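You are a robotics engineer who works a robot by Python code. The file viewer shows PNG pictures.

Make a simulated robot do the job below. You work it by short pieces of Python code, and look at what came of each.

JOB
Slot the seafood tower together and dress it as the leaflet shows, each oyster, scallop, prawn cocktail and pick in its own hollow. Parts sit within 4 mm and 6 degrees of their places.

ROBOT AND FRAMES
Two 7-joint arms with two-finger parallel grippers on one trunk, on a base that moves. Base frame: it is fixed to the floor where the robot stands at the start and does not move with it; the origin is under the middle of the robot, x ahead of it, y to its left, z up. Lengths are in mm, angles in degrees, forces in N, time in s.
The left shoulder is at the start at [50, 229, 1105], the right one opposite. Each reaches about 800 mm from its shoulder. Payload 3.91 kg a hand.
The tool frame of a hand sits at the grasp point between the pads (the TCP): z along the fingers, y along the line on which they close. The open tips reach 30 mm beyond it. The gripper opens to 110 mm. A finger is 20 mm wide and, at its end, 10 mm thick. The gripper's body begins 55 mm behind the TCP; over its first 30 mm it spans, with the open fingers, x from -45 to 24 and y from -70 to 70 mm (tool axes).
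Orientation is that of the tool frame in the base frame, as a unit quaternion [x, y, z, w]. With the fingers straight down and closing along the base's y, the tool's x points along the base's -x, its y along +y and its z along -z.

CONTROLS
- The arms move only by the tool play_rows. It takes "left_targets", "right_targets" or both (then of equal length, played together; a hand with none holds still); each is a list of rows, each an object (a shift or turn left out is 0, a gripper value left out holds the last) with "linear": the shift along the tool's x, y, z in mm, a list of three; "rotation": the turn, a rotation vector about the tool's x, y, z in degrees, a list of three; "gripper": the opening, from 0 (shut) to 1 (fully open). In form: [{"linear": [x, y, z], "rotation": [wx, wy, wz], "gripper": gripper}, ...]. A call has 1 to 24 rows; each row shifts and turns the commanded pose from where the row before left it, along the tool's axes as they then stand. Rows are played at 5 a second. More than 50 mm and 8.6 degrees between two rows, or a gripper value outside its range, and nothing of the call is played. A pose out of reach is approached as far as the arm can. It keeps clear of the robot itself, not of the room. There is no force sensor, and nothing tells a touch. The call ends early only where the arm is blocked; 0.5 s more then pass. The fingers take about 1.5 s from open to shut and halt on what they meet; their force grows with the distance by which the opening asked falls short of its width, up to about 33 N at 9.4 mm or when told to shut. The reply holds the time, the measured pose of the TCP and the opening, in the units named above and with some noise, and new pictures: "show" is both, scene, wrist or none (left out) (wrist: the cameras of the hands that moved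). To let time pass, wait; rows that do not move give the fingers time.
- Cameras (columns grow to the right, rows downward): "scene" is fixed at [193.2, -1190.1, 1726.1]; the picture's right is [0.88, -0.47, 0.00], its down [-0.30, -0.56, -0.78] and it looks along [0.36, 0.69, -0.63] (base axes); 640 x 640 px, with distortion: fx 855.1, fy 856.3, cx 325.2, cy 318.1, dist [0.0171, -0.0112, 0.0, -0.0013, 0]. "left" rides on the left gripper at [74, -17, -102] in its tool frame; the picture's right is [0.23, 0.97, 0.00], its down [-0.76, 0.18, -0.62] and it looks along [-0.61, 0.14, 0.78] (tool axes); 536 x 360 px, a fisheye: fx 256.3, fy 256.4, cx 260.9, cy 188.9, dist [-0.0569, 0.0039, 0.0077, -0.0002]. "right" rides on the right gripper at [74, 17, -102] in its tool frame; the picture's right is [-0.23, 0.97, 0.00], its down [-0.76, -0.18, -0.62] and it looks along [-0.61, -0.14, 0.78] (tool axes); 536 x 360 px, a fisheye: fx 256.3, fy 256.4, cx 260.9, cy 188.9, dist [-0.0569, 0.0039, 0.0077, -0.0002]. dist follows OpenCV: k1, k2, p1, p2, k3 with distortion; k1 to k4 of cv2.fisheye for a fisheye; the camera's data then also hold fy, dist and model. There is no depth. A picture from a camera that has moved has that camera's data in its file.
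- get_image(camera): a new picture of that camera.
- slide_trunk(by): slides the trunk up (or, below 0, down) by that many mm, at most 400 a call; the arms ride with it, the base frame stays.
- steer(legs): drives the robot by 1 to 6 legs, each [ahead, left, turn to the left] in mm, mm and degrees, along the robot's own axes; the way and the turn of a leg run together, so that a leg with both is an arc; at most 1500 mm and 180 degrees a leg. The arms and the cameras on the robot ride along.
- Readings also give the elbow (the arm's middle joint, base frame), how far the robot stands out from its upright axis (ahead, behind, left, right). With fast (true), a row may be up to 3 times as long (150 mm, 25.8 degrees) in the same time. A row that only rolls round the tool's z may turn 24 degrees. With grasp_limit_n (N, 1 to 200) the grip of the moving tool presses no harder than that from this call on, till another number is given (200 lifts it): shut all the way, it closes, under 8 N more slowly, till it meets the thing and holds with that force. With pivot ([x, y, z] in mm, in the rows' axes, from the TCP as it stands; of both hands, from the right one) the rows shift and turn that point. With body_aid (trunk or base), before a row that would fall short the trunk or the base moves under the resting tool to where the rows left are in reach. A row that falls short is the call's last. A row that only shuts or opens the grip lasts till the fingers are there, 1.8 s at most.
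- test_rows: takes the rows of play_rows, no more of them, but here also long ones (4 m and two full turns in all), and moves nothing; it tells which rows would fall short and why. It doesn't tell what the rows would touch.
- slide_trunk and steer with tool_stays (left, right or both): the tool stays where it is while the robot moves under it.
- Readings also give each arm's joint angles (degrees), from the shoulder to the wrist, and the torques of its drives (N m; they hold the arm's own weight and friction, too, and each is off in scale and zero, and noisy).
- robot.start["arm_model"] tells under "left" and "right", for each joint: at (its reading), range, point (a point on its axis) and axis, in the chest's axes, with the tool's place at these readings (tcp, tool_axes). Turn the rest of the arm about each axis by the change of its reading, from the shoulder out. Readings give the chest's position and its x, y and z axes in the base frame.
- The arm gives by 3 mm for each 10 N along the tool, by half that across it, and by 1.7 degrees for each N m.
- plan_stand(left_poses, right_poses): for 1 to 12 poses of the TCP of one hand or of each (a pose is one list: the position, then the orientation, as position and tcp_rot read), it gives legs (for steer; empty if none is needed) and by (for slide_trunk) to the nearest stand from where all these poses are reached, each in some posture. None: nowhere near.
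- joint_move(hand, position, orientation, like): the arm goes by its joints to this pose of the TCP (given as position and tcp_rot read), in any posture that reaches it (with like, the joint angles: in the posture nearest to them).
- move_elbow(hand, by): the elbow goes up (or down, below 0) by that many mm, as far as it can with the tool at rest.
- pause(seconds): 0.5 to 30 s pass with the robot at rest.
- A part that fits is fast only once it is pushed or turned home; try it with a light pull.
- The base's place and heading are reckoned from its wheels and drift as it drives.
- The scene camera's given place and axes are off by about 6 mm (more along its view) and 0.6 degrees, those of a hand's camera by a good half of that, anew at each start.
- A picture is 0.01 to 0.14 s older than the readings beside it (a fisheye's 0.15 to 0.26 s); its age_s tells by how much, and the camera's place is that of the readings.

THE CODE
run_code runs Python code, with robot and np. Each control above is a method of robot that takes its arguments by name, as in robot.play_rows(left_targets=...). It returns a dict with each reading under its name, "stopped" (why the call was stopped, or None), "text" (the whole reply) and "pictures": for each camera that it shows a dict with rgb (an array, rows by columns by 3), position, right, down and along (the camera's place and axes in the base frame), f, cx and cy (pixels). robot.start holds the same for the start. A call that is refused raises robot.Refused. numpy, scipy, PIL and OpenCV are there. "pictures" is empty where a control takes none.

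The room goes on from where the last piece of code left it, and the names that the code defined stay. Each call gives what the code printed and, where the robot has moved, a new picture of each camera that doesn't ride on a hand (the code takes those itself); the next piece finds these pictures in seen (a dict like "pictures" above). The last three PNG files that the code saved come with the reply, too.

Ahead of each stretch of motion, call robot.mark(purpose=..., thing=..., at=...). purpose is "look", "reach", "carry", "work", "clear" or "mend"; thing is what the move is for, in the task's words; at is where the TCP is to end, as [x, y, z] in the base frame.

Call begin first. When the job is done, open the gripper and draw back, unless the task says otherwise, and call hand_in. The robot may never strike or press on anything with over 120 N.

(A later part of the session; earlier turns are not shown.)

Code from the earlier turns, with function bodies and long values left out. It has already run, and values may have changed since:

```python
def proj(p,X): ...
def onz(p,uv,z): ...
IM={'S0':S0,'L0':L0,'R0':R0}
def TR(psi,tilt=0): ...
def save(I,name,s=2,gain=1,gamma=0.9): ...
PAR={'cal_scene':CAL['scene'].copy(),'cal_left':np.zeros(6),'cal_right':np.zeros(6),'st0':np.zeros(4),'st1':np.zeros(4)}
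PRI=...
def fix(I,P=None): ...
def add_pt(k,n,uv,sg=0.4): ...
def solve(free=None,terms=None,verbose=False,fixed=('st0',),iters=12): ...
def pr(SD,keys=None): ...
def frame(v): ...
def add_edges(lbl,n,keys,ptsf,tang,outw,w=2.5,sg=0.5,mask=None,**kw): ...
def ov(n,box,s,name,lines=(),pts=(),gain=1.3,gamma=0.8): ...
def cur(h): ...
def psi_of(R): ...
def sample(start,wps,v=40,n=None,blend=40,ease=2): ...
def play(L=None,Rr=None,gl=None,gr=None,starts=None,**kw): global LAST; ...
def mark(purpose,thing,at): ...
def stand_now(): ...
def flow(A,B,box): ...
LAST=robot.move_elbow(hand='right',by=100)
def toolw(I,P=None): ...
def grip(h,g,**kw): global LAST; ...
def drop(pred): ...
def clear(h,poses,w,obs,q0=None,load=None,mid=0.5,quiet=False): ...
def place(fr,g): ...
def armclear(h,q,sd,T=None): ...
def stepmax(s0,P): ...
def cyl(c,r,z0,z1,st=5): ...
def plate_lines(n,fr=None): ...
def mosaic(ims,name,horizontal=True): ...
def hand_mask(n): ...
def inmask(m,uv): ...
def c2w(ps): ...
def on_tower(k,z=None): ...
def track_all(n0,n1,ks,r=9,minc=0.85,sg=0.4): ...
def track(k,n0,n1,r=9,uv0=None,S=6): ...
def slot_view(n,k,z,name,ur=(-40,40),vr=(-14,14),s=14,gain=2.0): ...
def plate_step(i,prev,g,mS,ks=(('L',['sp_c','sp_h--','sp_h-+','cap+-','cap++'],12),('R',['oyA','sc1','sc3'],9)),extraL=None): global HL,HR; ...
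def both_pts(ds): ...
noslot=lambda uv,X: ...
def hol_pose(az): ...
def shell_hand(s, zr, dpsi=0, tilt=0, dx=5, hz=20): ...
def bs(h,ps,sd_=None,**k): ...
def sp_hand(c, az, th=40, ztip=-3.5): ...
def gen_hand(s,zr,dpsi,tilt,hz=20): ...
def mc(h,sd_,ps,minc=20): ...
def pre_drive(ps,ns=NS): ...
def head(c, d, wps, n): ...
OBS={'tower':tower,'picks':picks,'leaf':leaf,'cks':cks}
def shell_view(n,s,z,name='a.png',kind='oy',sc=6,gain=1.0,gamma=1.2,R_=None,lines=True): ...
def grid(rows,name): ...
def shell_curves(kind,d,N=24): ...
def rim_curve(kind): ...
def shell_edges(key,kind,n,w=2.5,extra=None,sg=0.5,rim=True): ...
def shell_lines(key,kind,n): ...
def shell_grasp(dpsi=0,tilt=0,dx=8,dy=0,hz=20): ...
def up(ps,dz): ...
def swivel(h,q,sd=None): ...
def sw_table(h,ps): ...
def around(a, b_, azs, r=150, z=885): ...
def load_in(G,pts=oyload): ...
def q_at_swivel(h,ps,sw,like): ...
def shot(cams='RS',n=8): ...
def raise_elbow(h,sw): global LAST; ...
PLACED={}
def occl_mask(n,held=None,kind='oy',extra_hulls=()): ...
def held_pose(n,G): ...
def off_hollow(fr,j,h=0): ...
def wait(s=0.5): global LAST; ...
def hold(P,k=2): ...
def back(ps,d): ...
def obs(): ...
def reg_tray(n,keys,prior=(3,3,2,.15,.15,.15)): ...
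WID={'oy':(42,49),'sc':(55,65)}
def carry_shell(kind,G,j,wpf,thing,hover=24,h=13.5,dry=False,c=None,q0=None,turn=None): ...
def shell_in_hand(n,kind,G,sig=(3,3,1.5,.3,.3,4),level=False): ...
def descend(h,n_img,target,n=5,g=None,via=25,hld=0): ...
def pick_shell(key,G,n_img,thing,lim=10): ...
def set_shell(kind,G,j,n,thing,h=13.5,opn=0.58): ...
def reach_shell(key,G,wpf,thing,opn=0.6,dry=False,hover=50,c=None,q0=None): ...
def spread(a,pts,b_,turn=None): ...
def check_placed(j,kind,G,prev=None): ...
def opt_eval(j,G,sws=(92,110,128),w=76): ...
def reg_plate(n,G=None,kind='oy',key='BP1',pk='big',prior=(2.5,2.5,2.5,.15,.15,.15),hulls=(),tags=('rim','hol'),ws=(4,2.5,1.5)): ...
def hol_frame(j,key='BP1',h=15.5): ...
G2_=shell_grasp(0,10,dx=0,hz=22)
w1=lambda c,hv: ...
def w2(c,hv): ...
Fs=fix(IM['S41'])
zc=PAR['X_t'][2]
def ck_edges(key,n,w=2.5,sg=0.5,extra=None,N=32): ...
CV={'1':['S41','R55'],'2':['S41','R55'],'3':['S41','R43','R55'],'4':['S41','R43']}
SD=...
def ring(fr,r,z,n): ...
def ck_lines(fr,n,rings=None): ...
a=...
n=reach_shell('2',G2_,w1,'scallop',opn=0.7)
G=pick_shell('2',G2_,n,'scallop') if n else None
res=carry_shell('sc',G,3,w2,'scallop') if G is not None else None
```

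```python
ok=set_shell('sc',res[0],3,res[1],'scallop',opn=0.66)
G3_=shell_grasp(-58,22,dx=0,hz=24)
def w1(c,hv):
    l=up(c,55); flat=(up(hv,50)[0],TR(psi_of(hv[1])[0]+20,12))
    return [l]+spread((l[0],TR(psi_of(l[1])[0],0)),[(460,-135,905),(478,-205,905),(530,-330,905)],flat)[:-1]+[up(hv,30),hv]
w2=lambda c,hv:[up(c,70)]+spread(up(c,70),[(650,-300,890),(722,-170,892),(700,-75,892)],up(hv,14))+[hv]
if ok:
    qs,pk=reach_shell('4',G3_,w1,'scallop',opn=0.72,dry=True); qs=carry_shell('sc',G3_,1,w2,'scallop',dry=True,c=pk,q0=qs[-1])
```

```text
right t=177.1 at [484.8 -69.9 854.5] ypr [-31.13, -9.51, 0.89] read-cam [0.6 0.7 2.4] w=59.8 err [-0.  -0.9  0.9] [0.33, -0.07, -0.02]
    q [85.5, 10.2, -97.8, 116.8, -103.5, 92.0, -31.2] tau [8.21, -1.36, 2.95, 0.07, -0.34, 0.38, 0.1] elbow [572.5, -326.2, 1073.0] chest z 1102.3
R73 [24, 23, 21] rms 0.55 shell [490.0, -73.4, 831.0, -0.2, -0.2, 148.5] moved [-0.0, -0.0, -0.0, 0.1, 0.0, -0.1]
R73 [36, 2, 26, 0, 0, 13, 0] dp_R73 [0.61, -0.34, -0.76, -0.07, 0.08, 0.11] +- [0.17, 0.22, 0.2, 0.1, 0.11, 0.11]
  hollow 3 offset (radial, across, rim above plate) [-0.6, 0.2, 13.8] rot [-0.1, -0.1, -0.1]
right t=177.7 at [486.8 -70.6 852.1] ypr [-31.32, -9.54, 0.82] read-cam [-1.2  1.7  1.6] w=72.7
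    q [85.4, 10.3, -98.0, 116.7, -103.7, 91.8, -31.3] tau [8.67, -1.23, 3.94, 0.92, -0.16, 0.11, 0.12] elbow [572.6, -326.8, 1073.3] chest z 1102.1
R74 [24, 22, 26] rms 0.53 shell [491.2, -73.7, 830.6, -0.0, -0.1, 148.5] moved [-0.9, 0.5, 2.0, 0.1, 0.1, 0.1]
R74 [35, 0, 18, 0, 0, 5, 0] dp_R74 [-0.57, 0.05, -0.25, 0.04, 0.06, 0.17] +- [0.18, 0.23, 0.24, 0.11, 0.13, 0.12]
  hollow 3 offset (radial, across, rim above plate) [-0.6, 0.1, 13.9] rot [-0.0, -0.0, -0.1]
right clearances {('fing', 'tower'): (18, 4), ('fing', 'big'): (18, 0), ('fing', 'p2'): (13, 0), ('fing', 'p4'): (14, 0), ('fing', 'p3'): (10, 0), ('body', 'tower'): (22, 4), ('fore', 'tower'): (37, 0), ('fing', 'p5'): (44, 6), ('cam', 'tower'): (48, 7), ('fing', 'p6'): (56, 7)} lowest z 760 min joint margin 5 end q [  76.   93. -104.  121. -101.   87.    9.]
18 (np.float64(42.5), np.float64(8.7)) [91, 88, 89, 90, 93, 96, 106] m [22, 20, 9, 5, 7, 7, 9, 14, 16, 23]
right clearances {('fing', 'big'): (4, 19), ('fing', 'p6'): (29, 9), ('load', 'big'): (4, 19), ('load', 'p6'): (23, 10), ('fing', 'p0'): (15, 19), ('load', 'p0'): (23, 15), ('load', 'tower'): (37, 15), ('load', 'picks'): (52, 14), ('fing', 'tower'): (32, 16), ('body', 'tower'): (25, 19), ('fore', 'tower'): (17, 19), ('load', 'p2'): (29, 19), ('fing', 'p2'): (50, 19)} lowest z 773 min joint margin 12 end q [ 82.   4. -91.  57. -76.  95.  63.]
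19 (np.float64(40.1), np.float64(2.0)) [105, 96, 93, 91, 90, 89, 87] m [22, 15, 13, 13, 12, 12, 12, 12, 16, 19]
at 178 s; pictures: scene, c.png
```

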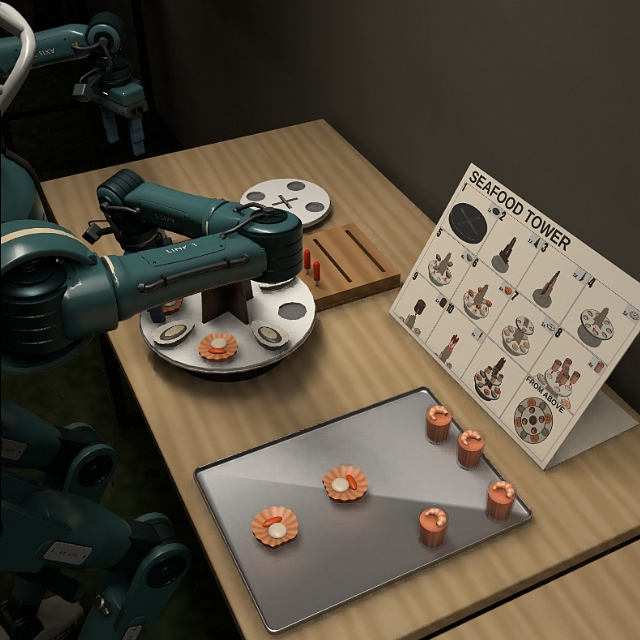

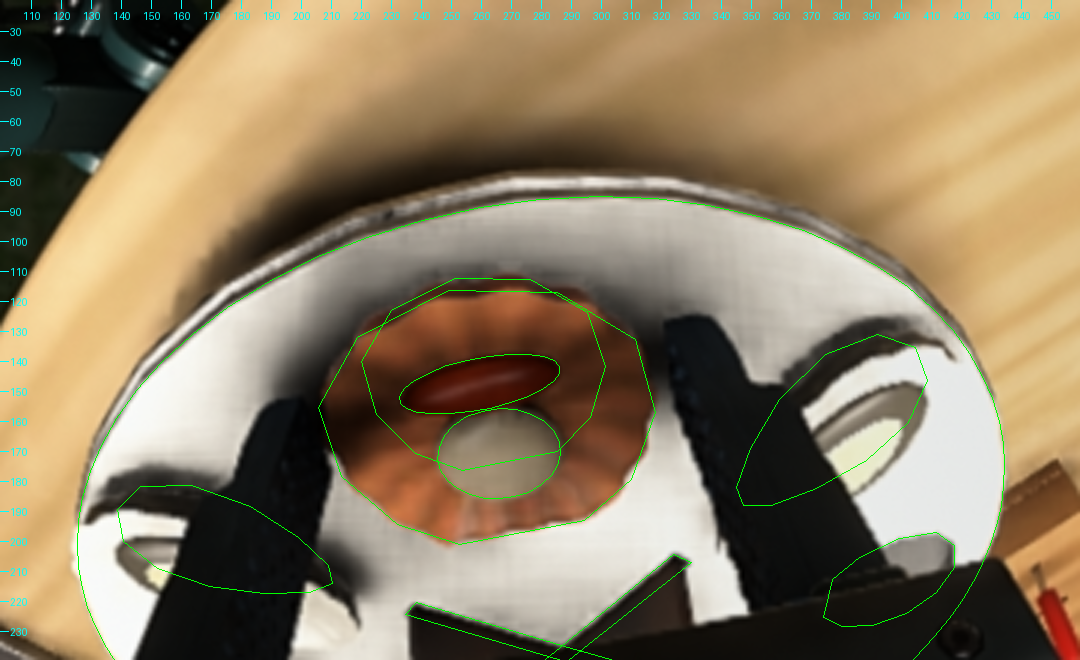

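```python
_sample=sample
def smp(c,wps,v=44,blend=40,n=None,ease=2):
    P=_sample(c,wps,v=v,blend=blend,n=n,ease=ease)
    while stepmax(c,P)[1]>8.5 or stepmax(c,P)[0]>49: P=_sample(c,wps,n=len(P)+1,blend=blend,ease=ease)
    return P
sample=smp
def w1(c,hv):
    l=up(c,60); flat=(up(hv,50)[0],TR(psi_of(hv[1])[0]+20,12))
    return [l]+spread((l[0],TR(psi_of(l[1])[0],0)),[(448,-130,915),(472,-210,915),(535,-330,910)],flat)[:-1]+[up(hv,30),hv]
for dp,t in ((-62,24),(-66,26),(-70,28)):
    Gx=shell_grasp(dp,t,dx=0,hz=24.5); print(dp,t)
    qs,pk=reach_shell('4',Gx,w1,'scallop',opn=0.72,dry=True); qs=carry_shell('sc',Gx,1,w2,'scallop',dry=True,c=pk,q0=qs[-1],h=13.9)
```

```text
-62 24
right clearances {('fing', 'tower'): (32, 5), ('fing', 'big'): (18, 0), ('fing', 'p2'): (13, 0), ('fing', 'p4'): (14, 0), ('fing', 'p3'): (10, 0), ('body', 'tower'): (37, 4), ('fore', 'tower'): (37, 0), ('fing', 'p5'): (52, 7), ('cam', 'tower'): (49, 7)} lowest z 760 min joint margin 4 end q [  75.   92. -104.  119.  -99.   89.   12.]
19 (np.float64(41.0), np.float64(8.5)) [91, 88, 88, 90, 92, 95, 100] m [22, 19, 9, 4, 7, 9, 10, 13, 12, 17]
right clearances {('fing', 'big'): (5, 19), ('fing', 'p6'): (30, 9), ('load', 'big'): (3, 19), ('load', 'p6'): (23, 10), ('fing', 'p0'): (17, 19), ('load', 'p0'): (23, 15), ('load', 'tower'): (37, 15), ('load', 'picks'): (53, 14), ('fing', 'tower'): (31, 16), ('body', 'tower'): (23, 19), ('fore', 'tower'): (21, 19), ('load', 'p2'): (29, 19), ('fing', 'p2'): (53, 19)} lowest z 774 min joint margin 11 end q [ 82.   4. -90.  56. -74.  95.  65.]
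19 (np.float64(40.0), np.float64(2.0)) [105, 96, 93, 91, 90, 88, 87] m [24, 14, 12, 12, 11, 11, 11, 12, 16, 19]
-66 26
right clearances {('fing', 'tower'): (30, 5), ('fing', 'big'): (18, 0), ('fing', 'p2'): (12, 0), ('fing', 'p4'): (13, 0), ('fing', 'p3'): (10, 0), ('body', 'tower'): (35, 5), ('fore', 'tower'): (36, 0), ('fing', 'p5'): (52, 7), ('cam', 'tower'): (43, 8)} lowest z 760 min joint margin 4 end q [  75.   91. -103.  116.  -96.   90.   15.]
20 (np.float64(38.4), np.float64(8.3)) [91, 88, 88, 89, 91, 94, 99] m [22, 19, 10, 4, 6, 9, 10, 12, 11, 14, 25]
right clearances {('fing', 'big'): (5, 19), ('fing', 'p6'): (30, 9), ('load', 'big'): (3, 19), ('load', 'p6'): (23, 10), ('fing', 'p0'): (18, 19), ('load', 'p0'): (23, 14), ('load', 'tower'): (36, 15), ('load', 'picks'): (54, 14), ('fing', 'tower'): (30, 16), ('body', 'tower'): (21, 19), ('fore', 'tower'): (25, 19), ('load', 'p2'): (29, 19), ('fing', 'p2'): (51, 19), ('cam', 'picks'): (58, 19)} lowest z 773 min joint margin 10 end q [ 81.   5. -90.  55. -72.  94.  68.]
19 (np.float64(39.9), np.float64(2.0)) [105, 96, 93, 91, 90, 88, 87] m [23, 13, 11, 11, 11, 11, 10, 12, 16, 19]
-70 28
right clearances {('fing', 'tower'): (30, 5), ('fing', 'big'): (18, 0), ('fing', 'p2'): (13, 0), ('fing', 'p4'): (14, 0), ('fing', 'p3'): (10, 0), ('body', 'tower'): (36, 5), ('fore', 'tower'): (37, 0), ('fing', 'p5'): (52, 7), ('cam', 'tower'): (42, 8)} lowest z 760 min joint margin 4 end q [  75.   89. -103.  114.  -94.   91.   17.]
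20 (np.float64(38.3), np.float64(8.5)) [91, 88, 88, 89, 91, 94, 99] m [22, 19, 10, 4, 6, 9, 11, 12, 10, 13, 24]
right clearances {('fing', 'big'): (4, 19), ('fing', 'p6'): (31, 9), ('load', 'big'): (3, 19), ('load', 'p6'): (23, 10), ('fing', 'p0'): (20, 19), ('load', 'p0'): (23, 15), ('load', 'tower'): (36, 15), ('load', 'picks'): (54, 14), ('fing', 'tower'): (29, 16), ('body', 'tower'): (19, 19), ('fore', 'tower'): (30, 19), ('load', 'p2'): (29, 19), ('fing', 'p2'): (49, 19), ('body', 'p0'): (59, 19), ('cam', 'picks'): (53, 19)} lowest z 773 min joint margin 10 end q [ 81.   6. -91.  55. -70.  93.  70.]
19 (np.float64(39.9), np.float64(2.0)) [105, 97, 93, 91, 90, 89, 87] m [21, 12, 11, 11, 11, 11, 10, 12, 16, 20]
at 178 s; pictures: none, as the robot has not moved
```

```python
G3_=shell_grasp(-64,25,dx=0,hz=24.5); WID['sc']=(55,67)
n=reach_shell('4',G3_,w1,'scallop',opn=0.73)
G=pick_shell('4',G3_,n,'scallop') if n else None
res=carry_shell('sc',G,1,w2,'scallop',h=13.9) if G is not None else None
if res is not None:
    q=np.array(LAST['right_joint angles']); print('swivel',swivel('right',q),'forearm clearance',armclear('right',q,stand_now()))
    pl=place(hol_frame(1,h=13.9),res[0]); clear('right',sample(cur('right'),[pl],n=3),74,obs(),mid=0)
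```

```text
right clearances {('fing', 'tower'): (29, 5), ('fing', 'big'): (17, 0), ('fing', 'p2'): (12, 0), ('fing', 'p4'): (13, 0), ('fing', 'p3'): (10, 0), ('body', 'tower'): (35, 5), ('fore', 'tower'): (36, 0), ('fing', 'p5'): (52, 7), ('cam', 'tower'): (44, 8)} lowest z 760 min joint margin 4 end q [  75.   91. -104.  118.  -97.   89.   13.]
20 (np.float64(38.7), np.float64(8.1)) [91, 88, 88, 89, 91, 94, 99] m [22, 19, 10, 4, 6, 9, 10, 12, 12, 14, 26]
right t=182.3 at [ 481.1 -529.9  842. ] ypr [-154.91, -24.95, -0.25] read-cam [0.8 0.5 1.3] w=80.5 err [-0.6 -1.2  0.5] [0.23, 0.05, 0.14]
    q [75.9, 94.9, -94.5, 121.3, -93.3, 97.9, 12.3] tau [3.82, 0.69, 3.54, 0.72, 0.27, 0.6, 0.08] elbow [309.2, -649.9, 1102.4] chest z 1103.3
R75 [[0, 0, 0], [24, 23, 30]] dp_R75 [0.04, 0.23, -1.92, -0.02, -0.09, -0.04] +- [0.47, 0.23, 0.55, 0.15, 0.15, 0.14]
right t=183.5 at [ 485.  -527.3  793.3] ypr [-154.82, -24.95, -0.18] read-cam [-0.8  1.   1.6] w=80.5 err [ 2.4  0.9 -0.7] [0.06, 0.09, -0.07]
    q [70.7, 90.8, -98.4, 117.7, -97.1, 89.7, 13.6] tau [3.76, 1.44, 3.25, 1.12, 0.15, 0.48, 0.13] elbow [329.7, -644.7, 1095.1] chest z 1103.3
right t=185.3 at [ 482.2 -528.2  795.6] ypr [-154.85, -25.32, 0.11] read-cam [ 2.   3.  -0.1] w=61.9
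    q [70.7, 90.7, -98.3, 117.8, -97.2, 90.2, 13.8] tau [3.88, 0.92, 3.22, 0.84, 0.19, 0.52, 0.09] elbow [332.8, -644.2, 1094.6] chest z 1103.3
R76 [24, 22, 21] rms 0.54 shell [471.8, -532.6, 773.1, 0.7, -0.1, 90.0] moved [0.1, 0.9, 0.1, 0.7, -0.1, 1.0]
right clearances {('fing', 'big'): (4, 19), ('fing', 'p6'): (30, 9), ('load', 'big'): (3, 19), ('load', 'p6'): (23, 10), ('fing', 'p0'): (18, 19), ('load', 'p0'): (23, 14), ('load', 'tower'): (37, 15), ('load', 'picks'): (53, 14), ('fing', 'tower'): (30, 16), ('body', 'tower'): (20, 19), ('fore', 'tower'): (21, 19), ('load', 'p2'): (29, 19), ('fing', 'p2'): (51, 19)} lowest z 777 min joint margin 9 end q [ 79.   5. -87.  56. -77.  96.  69.]
19 (np.float64(39.8), np.float64(2.1)) [105, 96, 91, 88, 86, 84, 83] m [23, 13, 10, 9, 9, 9, 9, 10, 14, 17]
right t=189.6 at [649.1 -38.1 874.9] ypr [173.73, -24.71, 0.6] read-cam [0.1 2.4 0.3] w=61.9 err [ 0.   0.4 -1.2] [-0.11, -0.31, 0.29]
    q [84.1, 4.9, -89.9, 57.5, -71.8, 95.9, 69.6] tau [12.52, -1.53, 3.63, 0.42, 0.65, 0.24, 0.07] elbow [572.0, -299.4, 1068.7] chest z 1101.3
R77 [24, 22, 18] rms 0.43 shell [639.9, -37.5, 851.8, 0.3, 0.1, 58.9] moved [0.2, -0.1, 0.1, 0.4, 0.0, 0.2]
R77 [14, 6, 28, 43, 41, 0, 15, 14] dp_R77 [-0.56, -0.41, -2.32, -0.02, 0.13, -0.01] +- [0.15, 0.12, 0.23, 0.06, 0.09, 0.07]
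  hollow 1 offset (radial, across, rim above plate) [-1.0, -0.5, 33.3] rot [0.3, 0.2, 0.2]
swivel 88 forearm clearance 34.44017821995904
right clearances {('fing', 'tower'): (26, 1), ('fing', 'big'): (4, 2), ('fing', 'p2'): (51, 2), ('fing', 'p0'): (16, 2), ('body', 'tower'): (20, 2), ('fore', 'tower'): (23, 2)} lowest z 820 min joint margin 20 end q [ 82.   5. -91.  57. -73.  94.  69.]
at 190 s; pictures: scene, a.png, b.png
```

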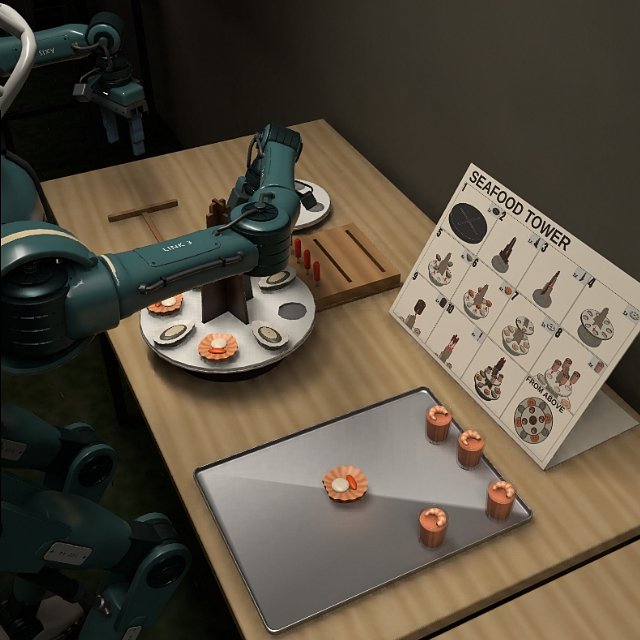

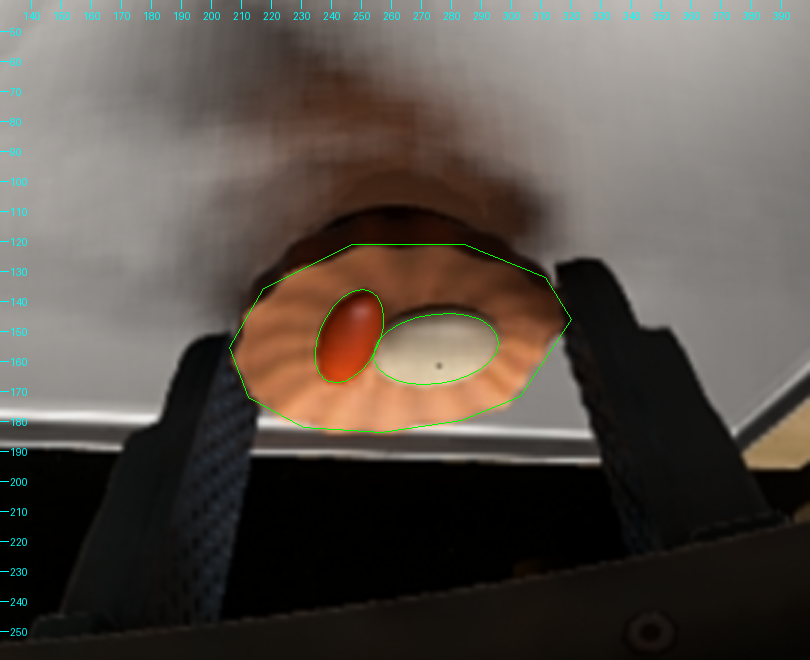

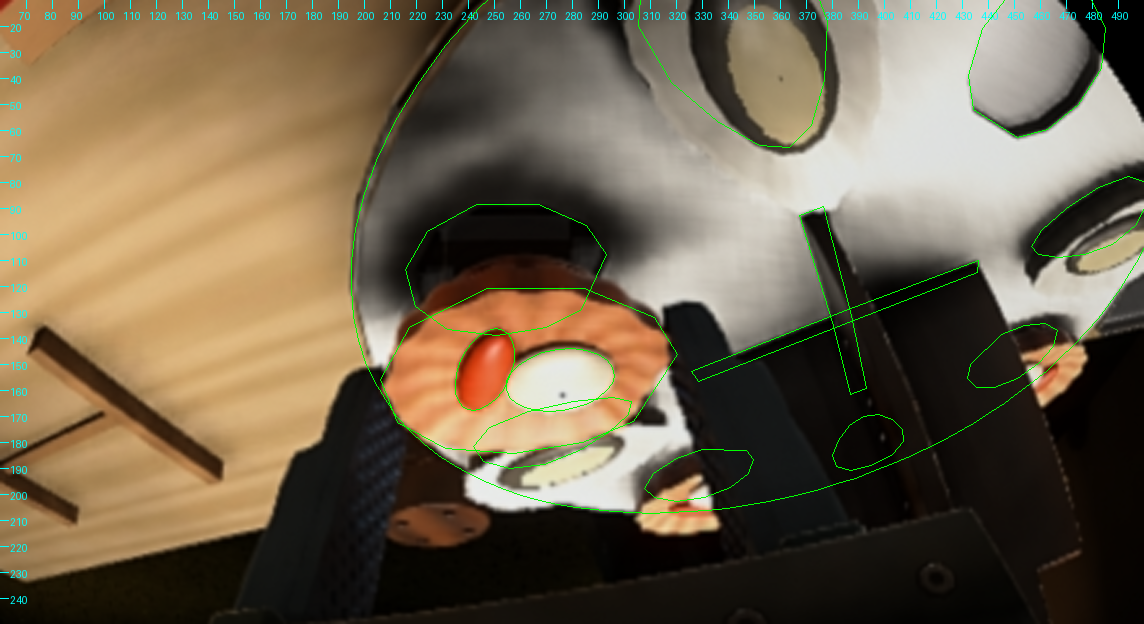

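```python
ok=set_shell('sc',res[0],1,res[1],'scallop',h=13.9,opn=0.68)
GS=shell_grasp(0,0,dx=0)
w1=lambda c,hv:[up(c,52)]+spread(up(c,52),[(700,-70,905),(718,-170,900),(650,-380,890)],up(hv,25))+[hv]
w2=lambda c,hv:[up(c,70)]+spread(up(c,70),[(660,-290,885)],up(hv,10))+[hv]
if ok:
    qs,pk=reach_shell('3',GS,w1,'scallop',opn=0.7,dry=True); qs=carry_shell('sc',GS,7,w2,'scallop',dry=True,c=pk,q0=qs[-1],h=13.9)
```

```text
right t=190.9 at [650.  -36.3 857.5] ypr [173.42, -24.64, 0.11] read-cam [0.9 0.6 0.3] w=61.9 err [0.9 0.7 1.9] [0.42, 0.22, -0.33]
    q [82.5, 4.6, -90.5, 56.5, -72.7, 94.0, 68.6] tau [12.62, -1.26, 3.59, 0.7, 0.4, 0.12, 0.11] elbow [569.8, -293.7, 1058.3] chest z 1101.3
R78 [24, 23, 17] rms 0.44 shell [640.5, -35.5, 834.2, 0.7, -0.3, 58.5] moved [-0.2, 0.1, -0.2, 0.3, 0.0, 0.1]
  big ('edge', 'BP1rim', 'R78') 1.8
R78 [12, 6, 37, 30, 41, 0, 11, 0] dp_R78 [1.1, -0.46, -1.57, 0.12, -0.07, -0.01] +- [0.17, 0.11, 0.19, 0.06, 0.09, 0.08]
  hollow 1 offset (radial, across, rim above plate) [2.0, -1.5, 16.4] rot [0.6, -0.5, -0.2]
not letting go
at 191 s; pictures: scene, c.png
```

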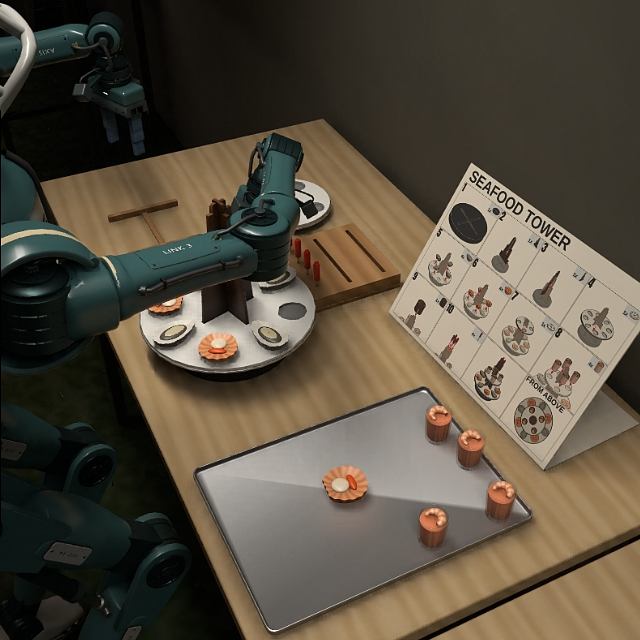

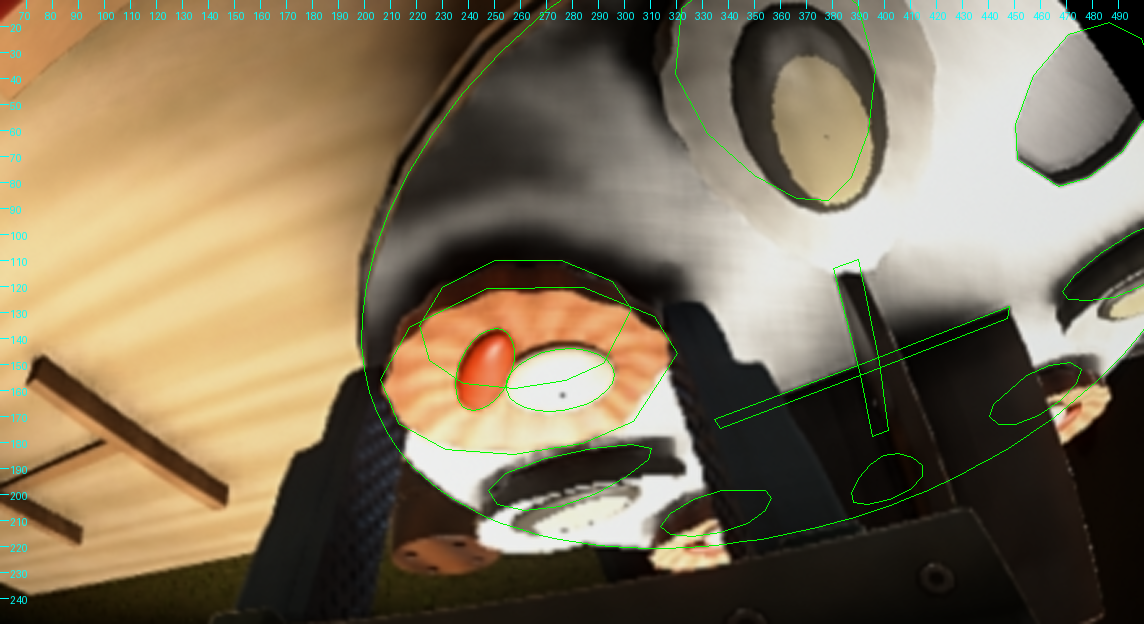

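```python
G3,n=GH; A=hol_frame(1)[1]; d=A@np.array([-1.6,1.1,-1.8])
c=cur('right'); mark('carry','scallop',c[0]+d)
play(Rr=hold([(c[0]+d*[1,1,0.3],c[1]),(c[0]+d,c[1])]),starts={'right':c})
i=shot(); n='R%d'%i; G3,k=shell_in_hand(n,'sc',G3); reg_plate(n,G3,'sc'); held=held_pose(n,G3); d,v=off_hollow(held,1)
ov(n,(150,40,450,240),4,'c.png',lines=shell_lines(held,'sc',n)+plate_lines(n,frame(PAR['BP1'])),gain=1.3,gamma=0.75)
```

```text
right t=191.8 at [648.  -38.9 854.1] ypr [173.38, -24.64, 0.05] read-cam [0.2 0.7 1. ] w=61.9 err [-0.2 -1.7 -1.6] [0.05, 0.0, -0.07]
    q [82.3, 5.3, -90.6, 57.7, -72.9, 93.6, 69.2] tau [12.24, -2.16, 3.6, 0.48, 0.59, 0.3, 0.09] elbow [570.5, -300.8, 1056.1] chest z 1101.3
R79 [24, 23, 18] rms 0.41 shell [638.4, -37.9, 830.7, 1.0, -0.4, 58.4] moved [-0.2, 0.1, -0.1, 0.2, -0.0, -0.0]
  big ('edge', 'BP1rim', 'R79') 2.1
R79 [10, 6, 37, 30, 43, 0, 13, 0] dp_R79 [0.76, -0.24, -0.53, 0.06, 0.01, 0.01] +- [0.15, 0.1, 0.2, 0.06, 0.1, 0.08]
  hollow 1 offset (radial, across, rim above plate) [-1.2, -0.6, 14.0] rot [0.9, -0.4, -0.3]
at 192 s; pictures: scene, c.png
```

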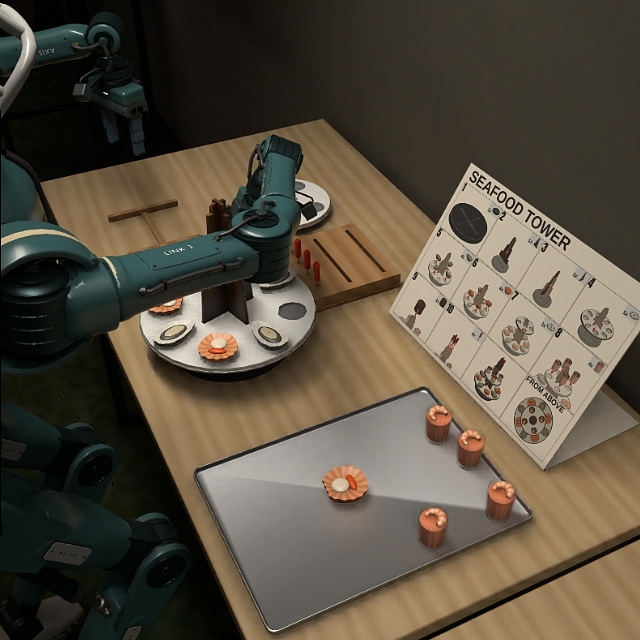

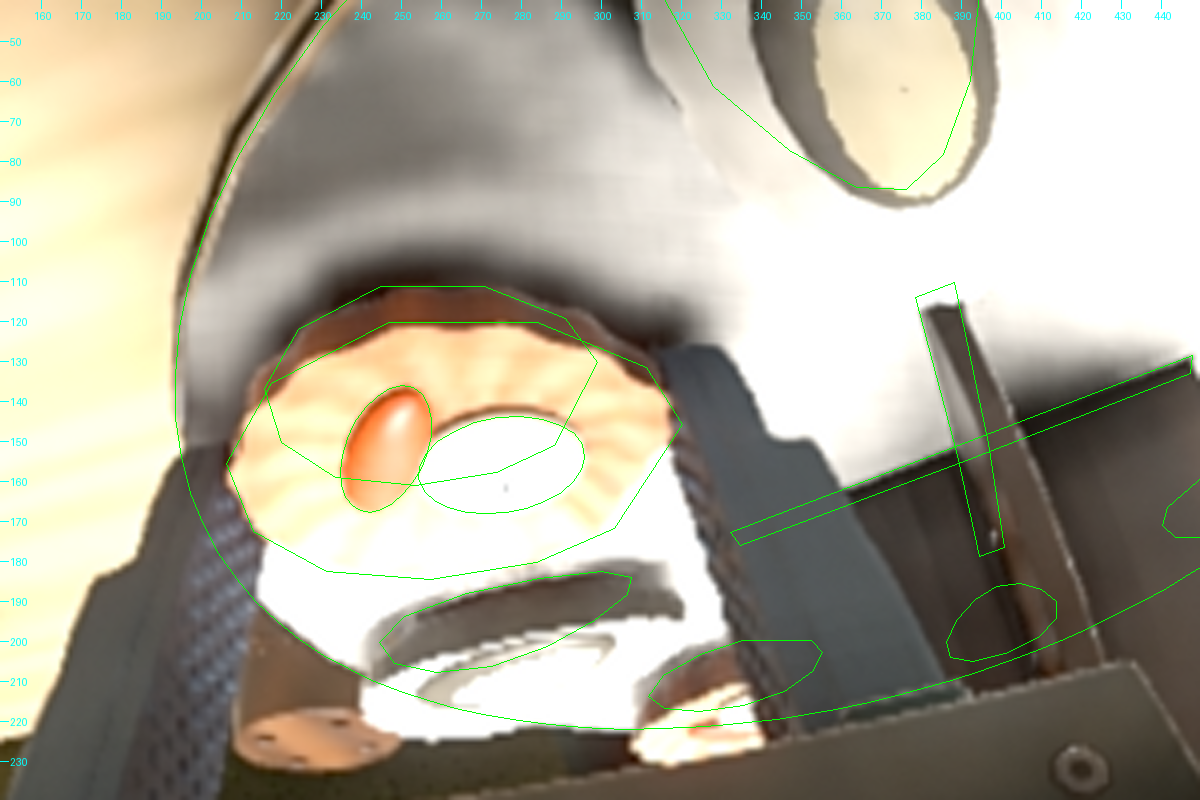

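```python
mark('clear','scallop',cur('right')[0]+[0,0,55]); grip('right',0.68); check_placed(1,'sc',G3)
qs,pk=reach_shell('3',GS,w1,'scallop',opn=0.7,dry=True); qs=carry_shell('sc',GS,7,w2,'scallop',dry=True,c=pk,q0=qs[-1],h=13.9)
```

```text
right t=192.4 at [647.5 -38.5 854.1] ypr [173.38, -24.64, 0.05] read-cam [0.3 0.5 1. ] w=74.9
    q [82.3, 5.3, -90.6, 57.8, -72.9, 93.6, 69.3] tau [12.12, -1.86, 3.51, 0.48, 0.57, 0.27, 0.07] elbow [570.5, -300.8, 1056.1] chest z 1101.3
R80 [24, 22, 29] rms 0.44 shell [639.0, -38.0, 830.5, 1.3, -0.3, 58.2] moved [1.1, -0.5, -0.1, 0.3, 0.1, -0.2]
  big ('edge', 'BP1rim', 'R80') 2.0
R80 [14, 6, 36, 27, 47, 0, 15, 3] dp_R80 [1.35, 0.54, 0.13, 0.05, -0.19, -0.01] +- [0.15, 0.1, 0.17, 0.06, 0.09, 0.08]
  hollow 1 offset (radial, across, rim above plate) [-0.0, -1.2, 14.5] rot [1.0, -0.4, -0.5]
right clearances {('fing', 'tower'): (25, 0), ('fing', 'big'): (21, 0), ('fing', 'p2'): (53, 0), ('fing', 'p0'): (23, 0), ('fing', 'p1'): (10, 0), ('body', 'tower'): (24, 0), ('fore', 'tower'): (30, 0), ('fing', 'p6'): (48, 8)} lowest z 759 min joint margin 16 end q [  79.   89. -102.  109.  -98.   68.   42.]
16 (np.float64(43.7), np.float64(2.0)) [87, 89, 91, 92, 93, 98] m [20, 16, 17, 20, 23, 25, 29, 31, 35]
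right clearances {('fing', 'p6'): (15, 13), ('fing', 'big'): (4, 13), ('load', 'big'): (4, 13), ('load', 'p6'): (19, 9), ('fing', 'p0'): (16, 13), ('body', 'tower'): (31, 13), ('load', 'tower'): (46, 13), ('load', 'p0'): (27, 13), ('fing', 'tower'): (48, 13), ('fore', 'tower'): (52, 13)} lowest z 772 min joint margin 28 end q [ 85.  35. -94.  95. -95.  83. 102.]
13 (np.float64(38.4), np.float64(2.5)) [102, 95, 93, 91, 91] m [34, 30, 29, 30, 29, 28, 29]
at 192 s; pictures: scene, c.png
```

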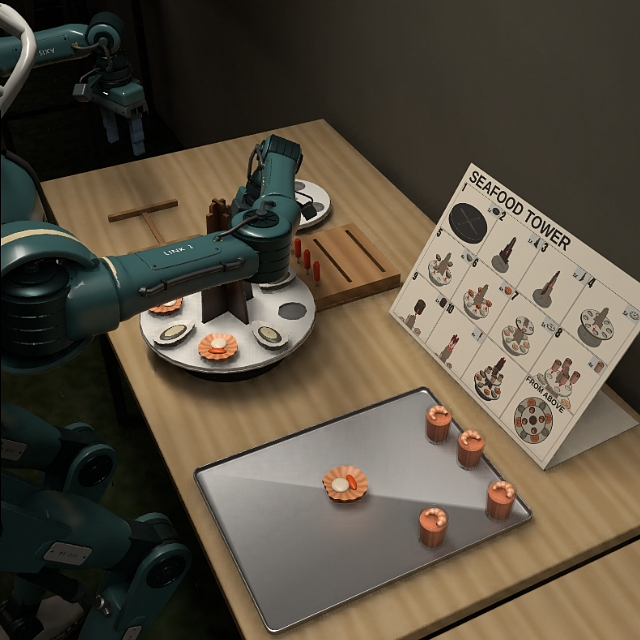

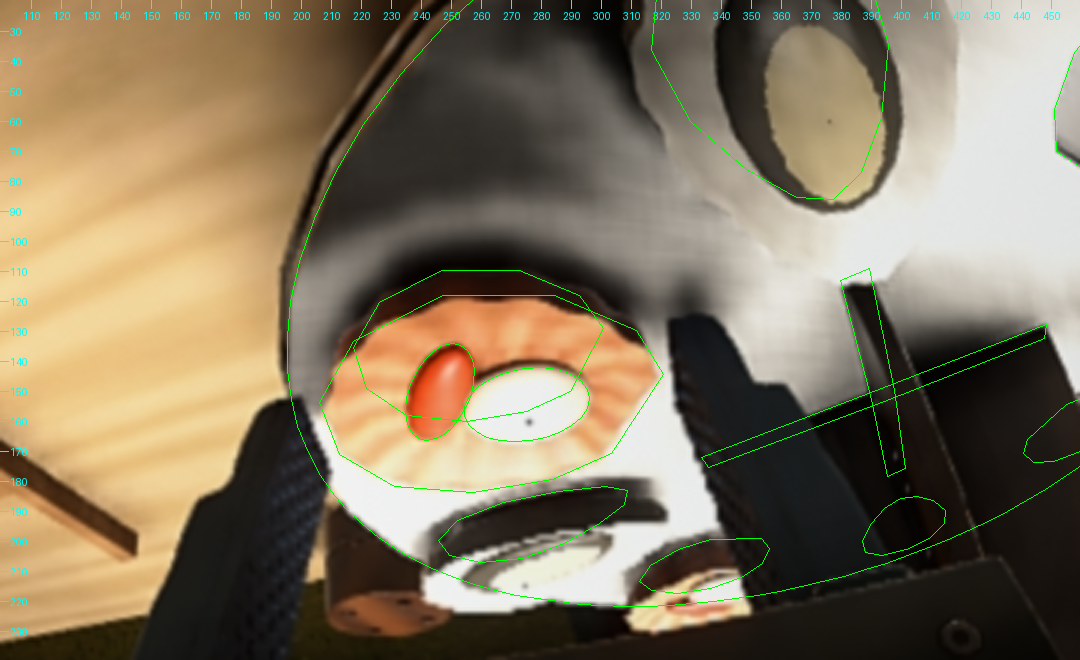

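```python
n=reach_shell('3',GS,w1,'scallop',opn=0.7)
G=pick_shell('3',GS,n,'scallop') if n else None
res=carry_shell('sc',G,7,w2,'scallop',h=13.9) if G is not None else None
if res is not None: ok=set_shell('sc',res[0],7,res[1],'scallop',h=13.7,opn=0.66)
```

```text
right clearances {('fing', 'tower'): (25, 0), ('fing', 'big'): (21, 0), ('fing', 'p2'): (53, 0), ('fing', 'p0'): (23, 0), ('fing', 'p1'): (10, 0), ('body', 'tower'): (24, 0), ('fore', 'tower'): (30, 0), ('fing', 'p6'): (48, 8)} lowest z 759 min joint margin 16 end q [  79.   89. -102.  109.  -98.   68.   42.]
16 (np.float64(43.7), np.float64(2.0)) [87, 89, 91, 92, 93, 98] m [20, 16, 17, 20, 23, 25, 29, 31, 35]
right t=196.1 at [ 594.2 -515.3  842.1] ypr [170.94, 0.18, 0.36] read-cam [0.9 0.5 0.8] w=77.0 err [1.5 0.2 3. ] [-0.38, -0.13, -0.0]
    q [79.9, 91.3, -92.9, 112.7, -95.2, 78.1, 41.2] tau [4.87, -0.38, 4.06, 0.58, 0.03, 0.13, 0.14] elbow [325.8, -647.2, 1096.4] chest z 1101.3
R81 [[24, 24, 30]] dp_R81 [-0.61, -1.16, -0.9, 0.0, -0.02, 0.01] +- [0.32, 0.23, 0.68, 0.15, 0.15, 0.14]
right t=197.4 at [ 595.2 -513.1  789.4] ypr [171.44, 0.2, -0.02] read-cam [0.3 1.3 1.3] w=77.0 err [ 1.   0.2 -1.4] [-0.03, -0.04, 0.21]
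    q [74.3, 88.4, -96.5, 109.9, -98.5, 69.1, 41.9] tau [4.68, 0.98, 3.8, 0.9, -0.03, -0.1, 0.12] elbow [343.8, -646.6, 1089.6] chest z 1101.3
right t=199.1 at [ 595.9 -511.5  790.4] ypr [171.45, 0.22, -0.1] read-cam [-0.4  0.8 -0.4] w=59.7
    q [74.3, 88.3, -96.5, 109.9, -98.5, 69.1, 42.0] tau [4.8, 0.79, 3.79, 0.68, 0.04, 0.0, 0.11] elbow [343.0, -645.3, 1089.5] chest z 1101.3
R82 [22, 12, 18] rms 0.46 shell [594.1, -512.4, 770.3, 0.0, 0.1, -8.1] moved [-0.9, 0.2, 0.6, 0.0, 0.1, 0.7]
right clearances {('fing', 'big'): (3, 12), ('fing', 'p6'): (15, 12), ('load', 'big'): (4, 12), ('load', 'p6'): (20, 8), ('fing', 'p0'): (16, 12), ('body', 'tower'): (32, 12), ('load', 'tower'): (46, 12), ('load', 'p0'): (27, 12), ('fing', 'tower'): (48, 12), ('fore', 'tower'): (52, 12)} lowest z 774 min joint margin 26 end q [ 82.  35. -90.  94. -97.  86. 102.]
12 (np.float64(41.7), np.float64(2.9)) [102, 94, 90, 88, 88] m [34, 30, 29, 28, 26, 26, 29]
right t=202.0 at [ 674.  -188.2  874.2] ypr [147.9, -0.19, -0.03] read-cam [-0.4  0.2  1.5] w=59.7 err [-2.6 -1.7  0.9] [0.12, 0.15, -0.12]
    q [86.3, 35.6, -92.0, 96.0, -93.4, 86.1, 102.9] tau [10.57, -0.95, 4.43, 0.61, -0.03, -0.08, 0.06] elbow [552.2, -461.7, 1085.3] chest z 1104.7
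R83 [20, 20, 18] rms 0.48 shell [673.0, -188.6, 853.2, -0.1, 0.4, -32.3] moved [-0.1, 0.1, -0.4, 0.0, -0.0, -0.6]
R83 [28, 1, 0, 23, 13, 0, 0, 0, 0] dp_R83 [0.72, -1.29, 0.13, 0.05, -0.08, -0.03] +- [0.21, 0.25, 0.25, 0.12, 0.14, 0.1]
  hollow 7 offset (radial, across, rim above plate) [0.2, -4.4, 37.3] rot [-0.0, 0.2, -1.1]
right t=203.3 at [ 678.6 -183.1  849.6] ypr [149.07, 0.33, -0.02] read-cam [-0.7 -0.6  1.6] w=59.7 err [ 2.6  1.2 -1. ] [-0.18, -0.24, 0.09]
    q [84.0, 34.1, -93.2, 93.8, -95.7, 83.9, 101.4] tau [10.24, -1.63, 3.84, 0.52, 0.0, -0.27, 0.1] elbow [555.9, -453.0, 1072.6] chest z 1104.7
R84 [20, 18, 17] rms 0.50 shell [677.8, -183.6, 828.6, -0.1, -0.1, -30.9] moved [0.1, -0.0, 0.0, 0.0, 0.0, 0.3]
R84 [24, 0, 0, 27, 10, 0, 0, 0, 0] dp_R84 [0.52, -1.89, 0.56, 0.05, -0.06, -0.02] +- [0.17, 0.23, 0.24, 0.12, 0.14, 0.11]
  hollow 7 offset (radial, across, rim above plate) [1.9, 1.7, 13.1] rot [0.0, -0.3, 0.4]
not letting go
at 203 s; pictures: scene, a.png, b.png, c.png
```

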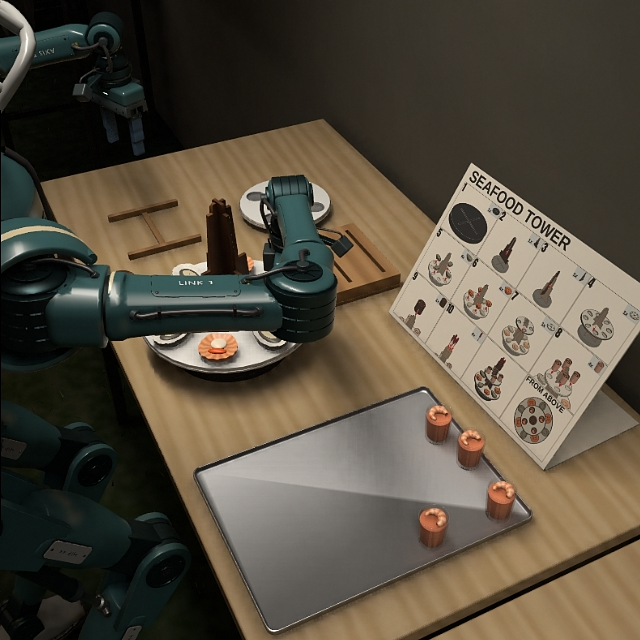

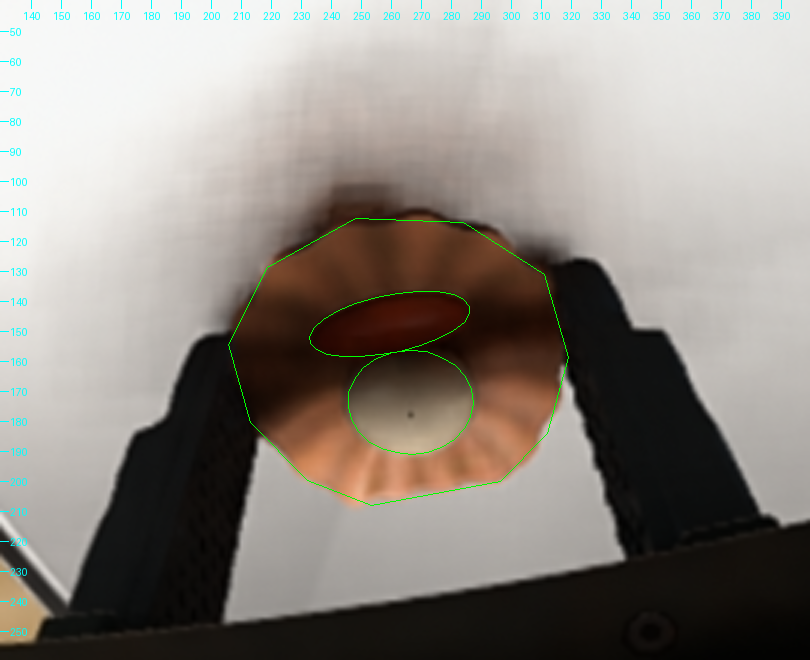

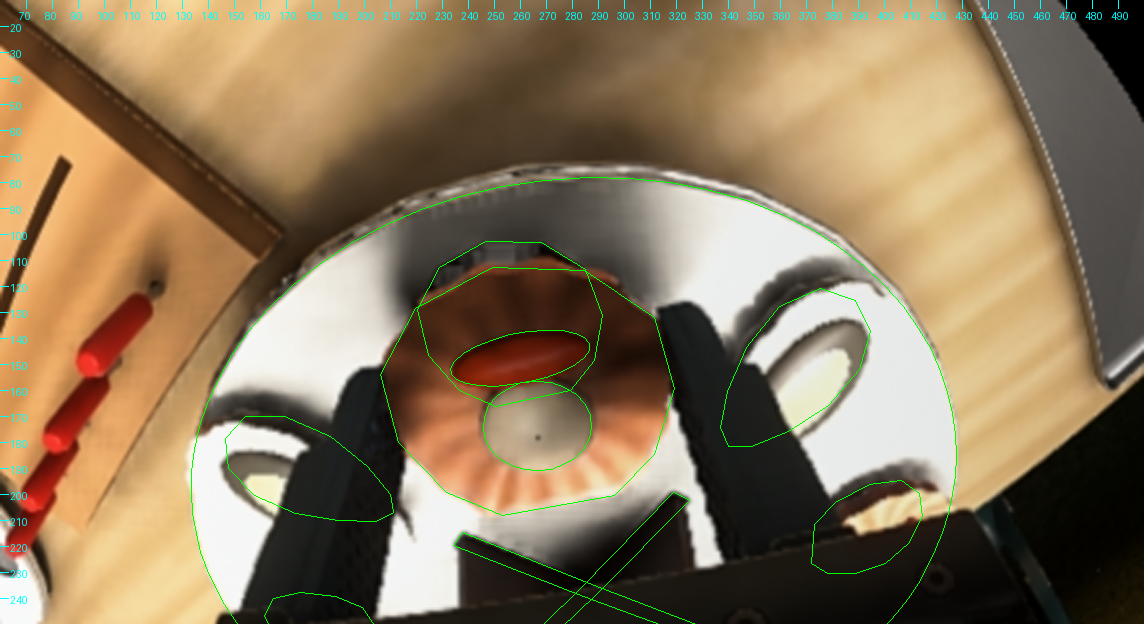

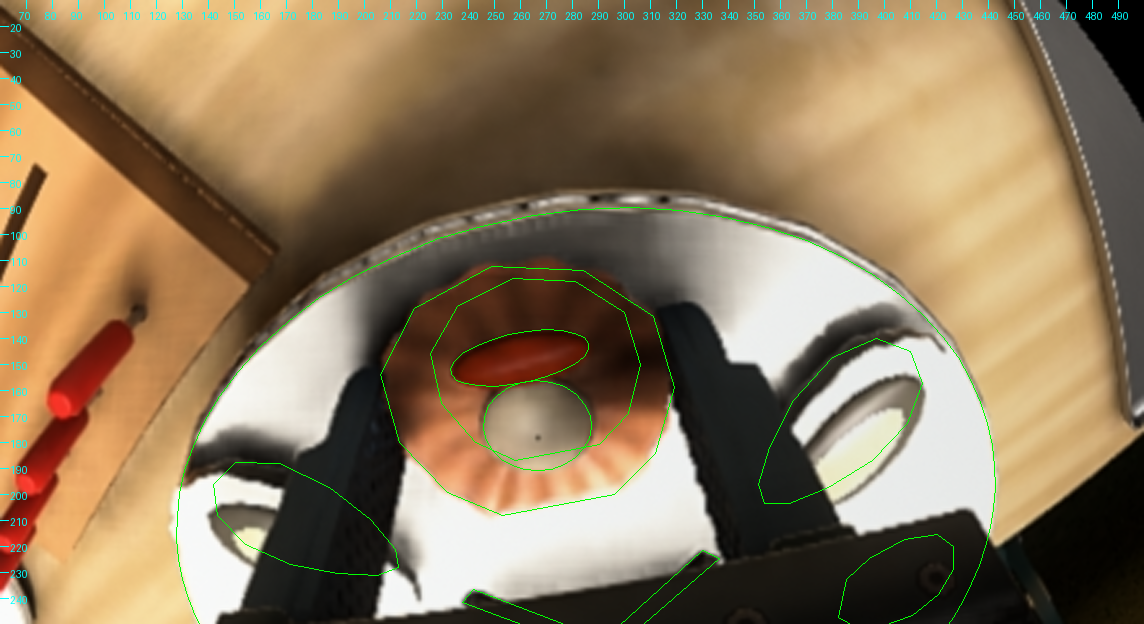

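```python
G3,n=GH; A=hol_frame(7)[1]; d=A@np.array([-1.2,-1.1,0.5])
c=cur('right'); mark('carry','scallop',c[0]+d)
play(Rr=hold([(c[0]+d,c[1])]),starts={'right':c})
i=shot(); n='R%d'%i; G3,k=shell_in_hand(n,'sc',G3); reg_plate(n,G3,'sc'); held=held_pose(n,G3); d,v=off_hollow(held,7)
if np.hypot(d[0],d[1])<2.2:
    mark('clear','scallop',cur('right')[0]+[0,0,55]); grip('right',0.66); check_placed(7,'sc',G3)
```

```text
right t=204.0 at [ 675.2 -183.4  851.9] ypr [149.09, 0.33, -0.15] read-cam [ 1.3  0.  -1.2] w=59.7 err [-1.8 -0.   1.8] [0.12, -0.07, 0.02]
    q [84.1, 34.4, -93.2, 94.6, -95.7, 83.9, 101.9] tau [11.23, -0.99, 4.35, 0.45, 0.07, 0.07, 0.11] elbow [551.6, -455.0, 1076.1] chest z 1104.6
R85 [20, 19, 18] rms 0.56 shell [674.5, -184.1, 831.3, 0.1, -0.1, -31.2] moved [0.1, -0.2, 0.4, 0.0, 0.0, -0.3]
R85 [21, 0, 0, 8, 3, 0, 0, 0, 0] dp_R85 [-0.49, -0.11, 0.23, -0.13, 0.06, -0.03] +- [0.22, 0.26, 0.29, 0.13, 0.14, 0.12]
  hollow 7 offset (radial, across, rim above plate) [-2.5, 0.6, 15.5] rot [-0.0, -0.2, 0.1]
at 204 s; pictures: scene
```

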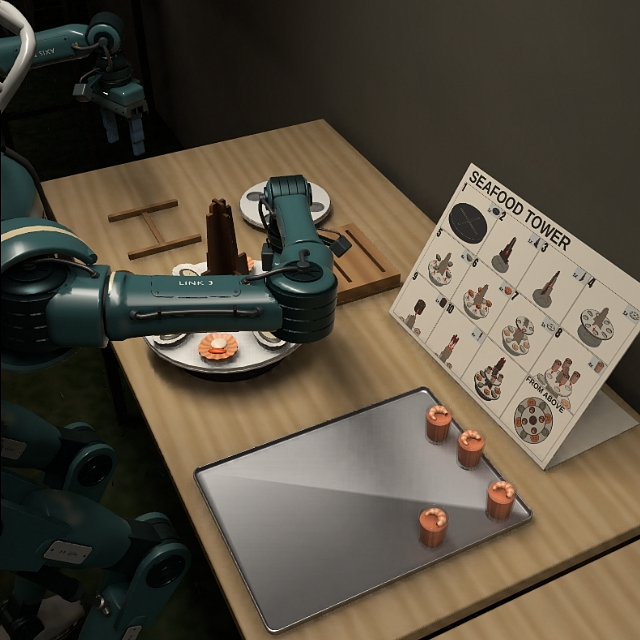

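```python
for bx in ((360,135,430,200),(130,180,180,230),(235,215,335,238),(100,100,170,140)): print(flow(IM['R84'],IM['R85'],bx))
pv,Rv=toolw(IM['R84']); PAR['dp_R85'][:]=0; p,R=toolw(IM['R85']); PAR['dp_R85']=np.r_[pv+hol_frame(7)[1]@np.array([-1.2,-1.1,0.5])-p,PAR['dp_R84'][3:]]
reg_plate('R85',G3,'sc',ws=(2,1.5,1.5)); held=held_pose('R85',G3); d,v=off_hollow(held,7)
a=[ov(n_,(110,70,450,245),3.5,'c.png',lines=shell_lines(held_pose(n_,G3),'sc',n_)+plate_lines(n_,frame(PAR['BP1']))+shell_lines(PLACED[0][0],'oy',n_)+shell_lines(PLACED[6][0],'oy',n_),gain=1,gamma=1.2) for n_ in ('R84','R85')]
mosaic(a,'c.png',False)
```

```text
[-1.5 -3. ]
[-0.7 -2.2]
[-1.7 -1.2]
[-2.1 -2.8]
R85 [26, 0, 0, 26, 13, 0, 0, 0, 0] dp_R85 [1.41, -1.5, -1.32, 0.01, -0.06, 0.03] +- [0.17, 0.22, 0.22, 0.12, 0.14, 0.1]
  hollow 7 offset (radial, across, rim above plate) [-0.1, 0.4, 14.0] rot [0.1, -0.3, 0.1]
at 204 s; pictures: c.png
```

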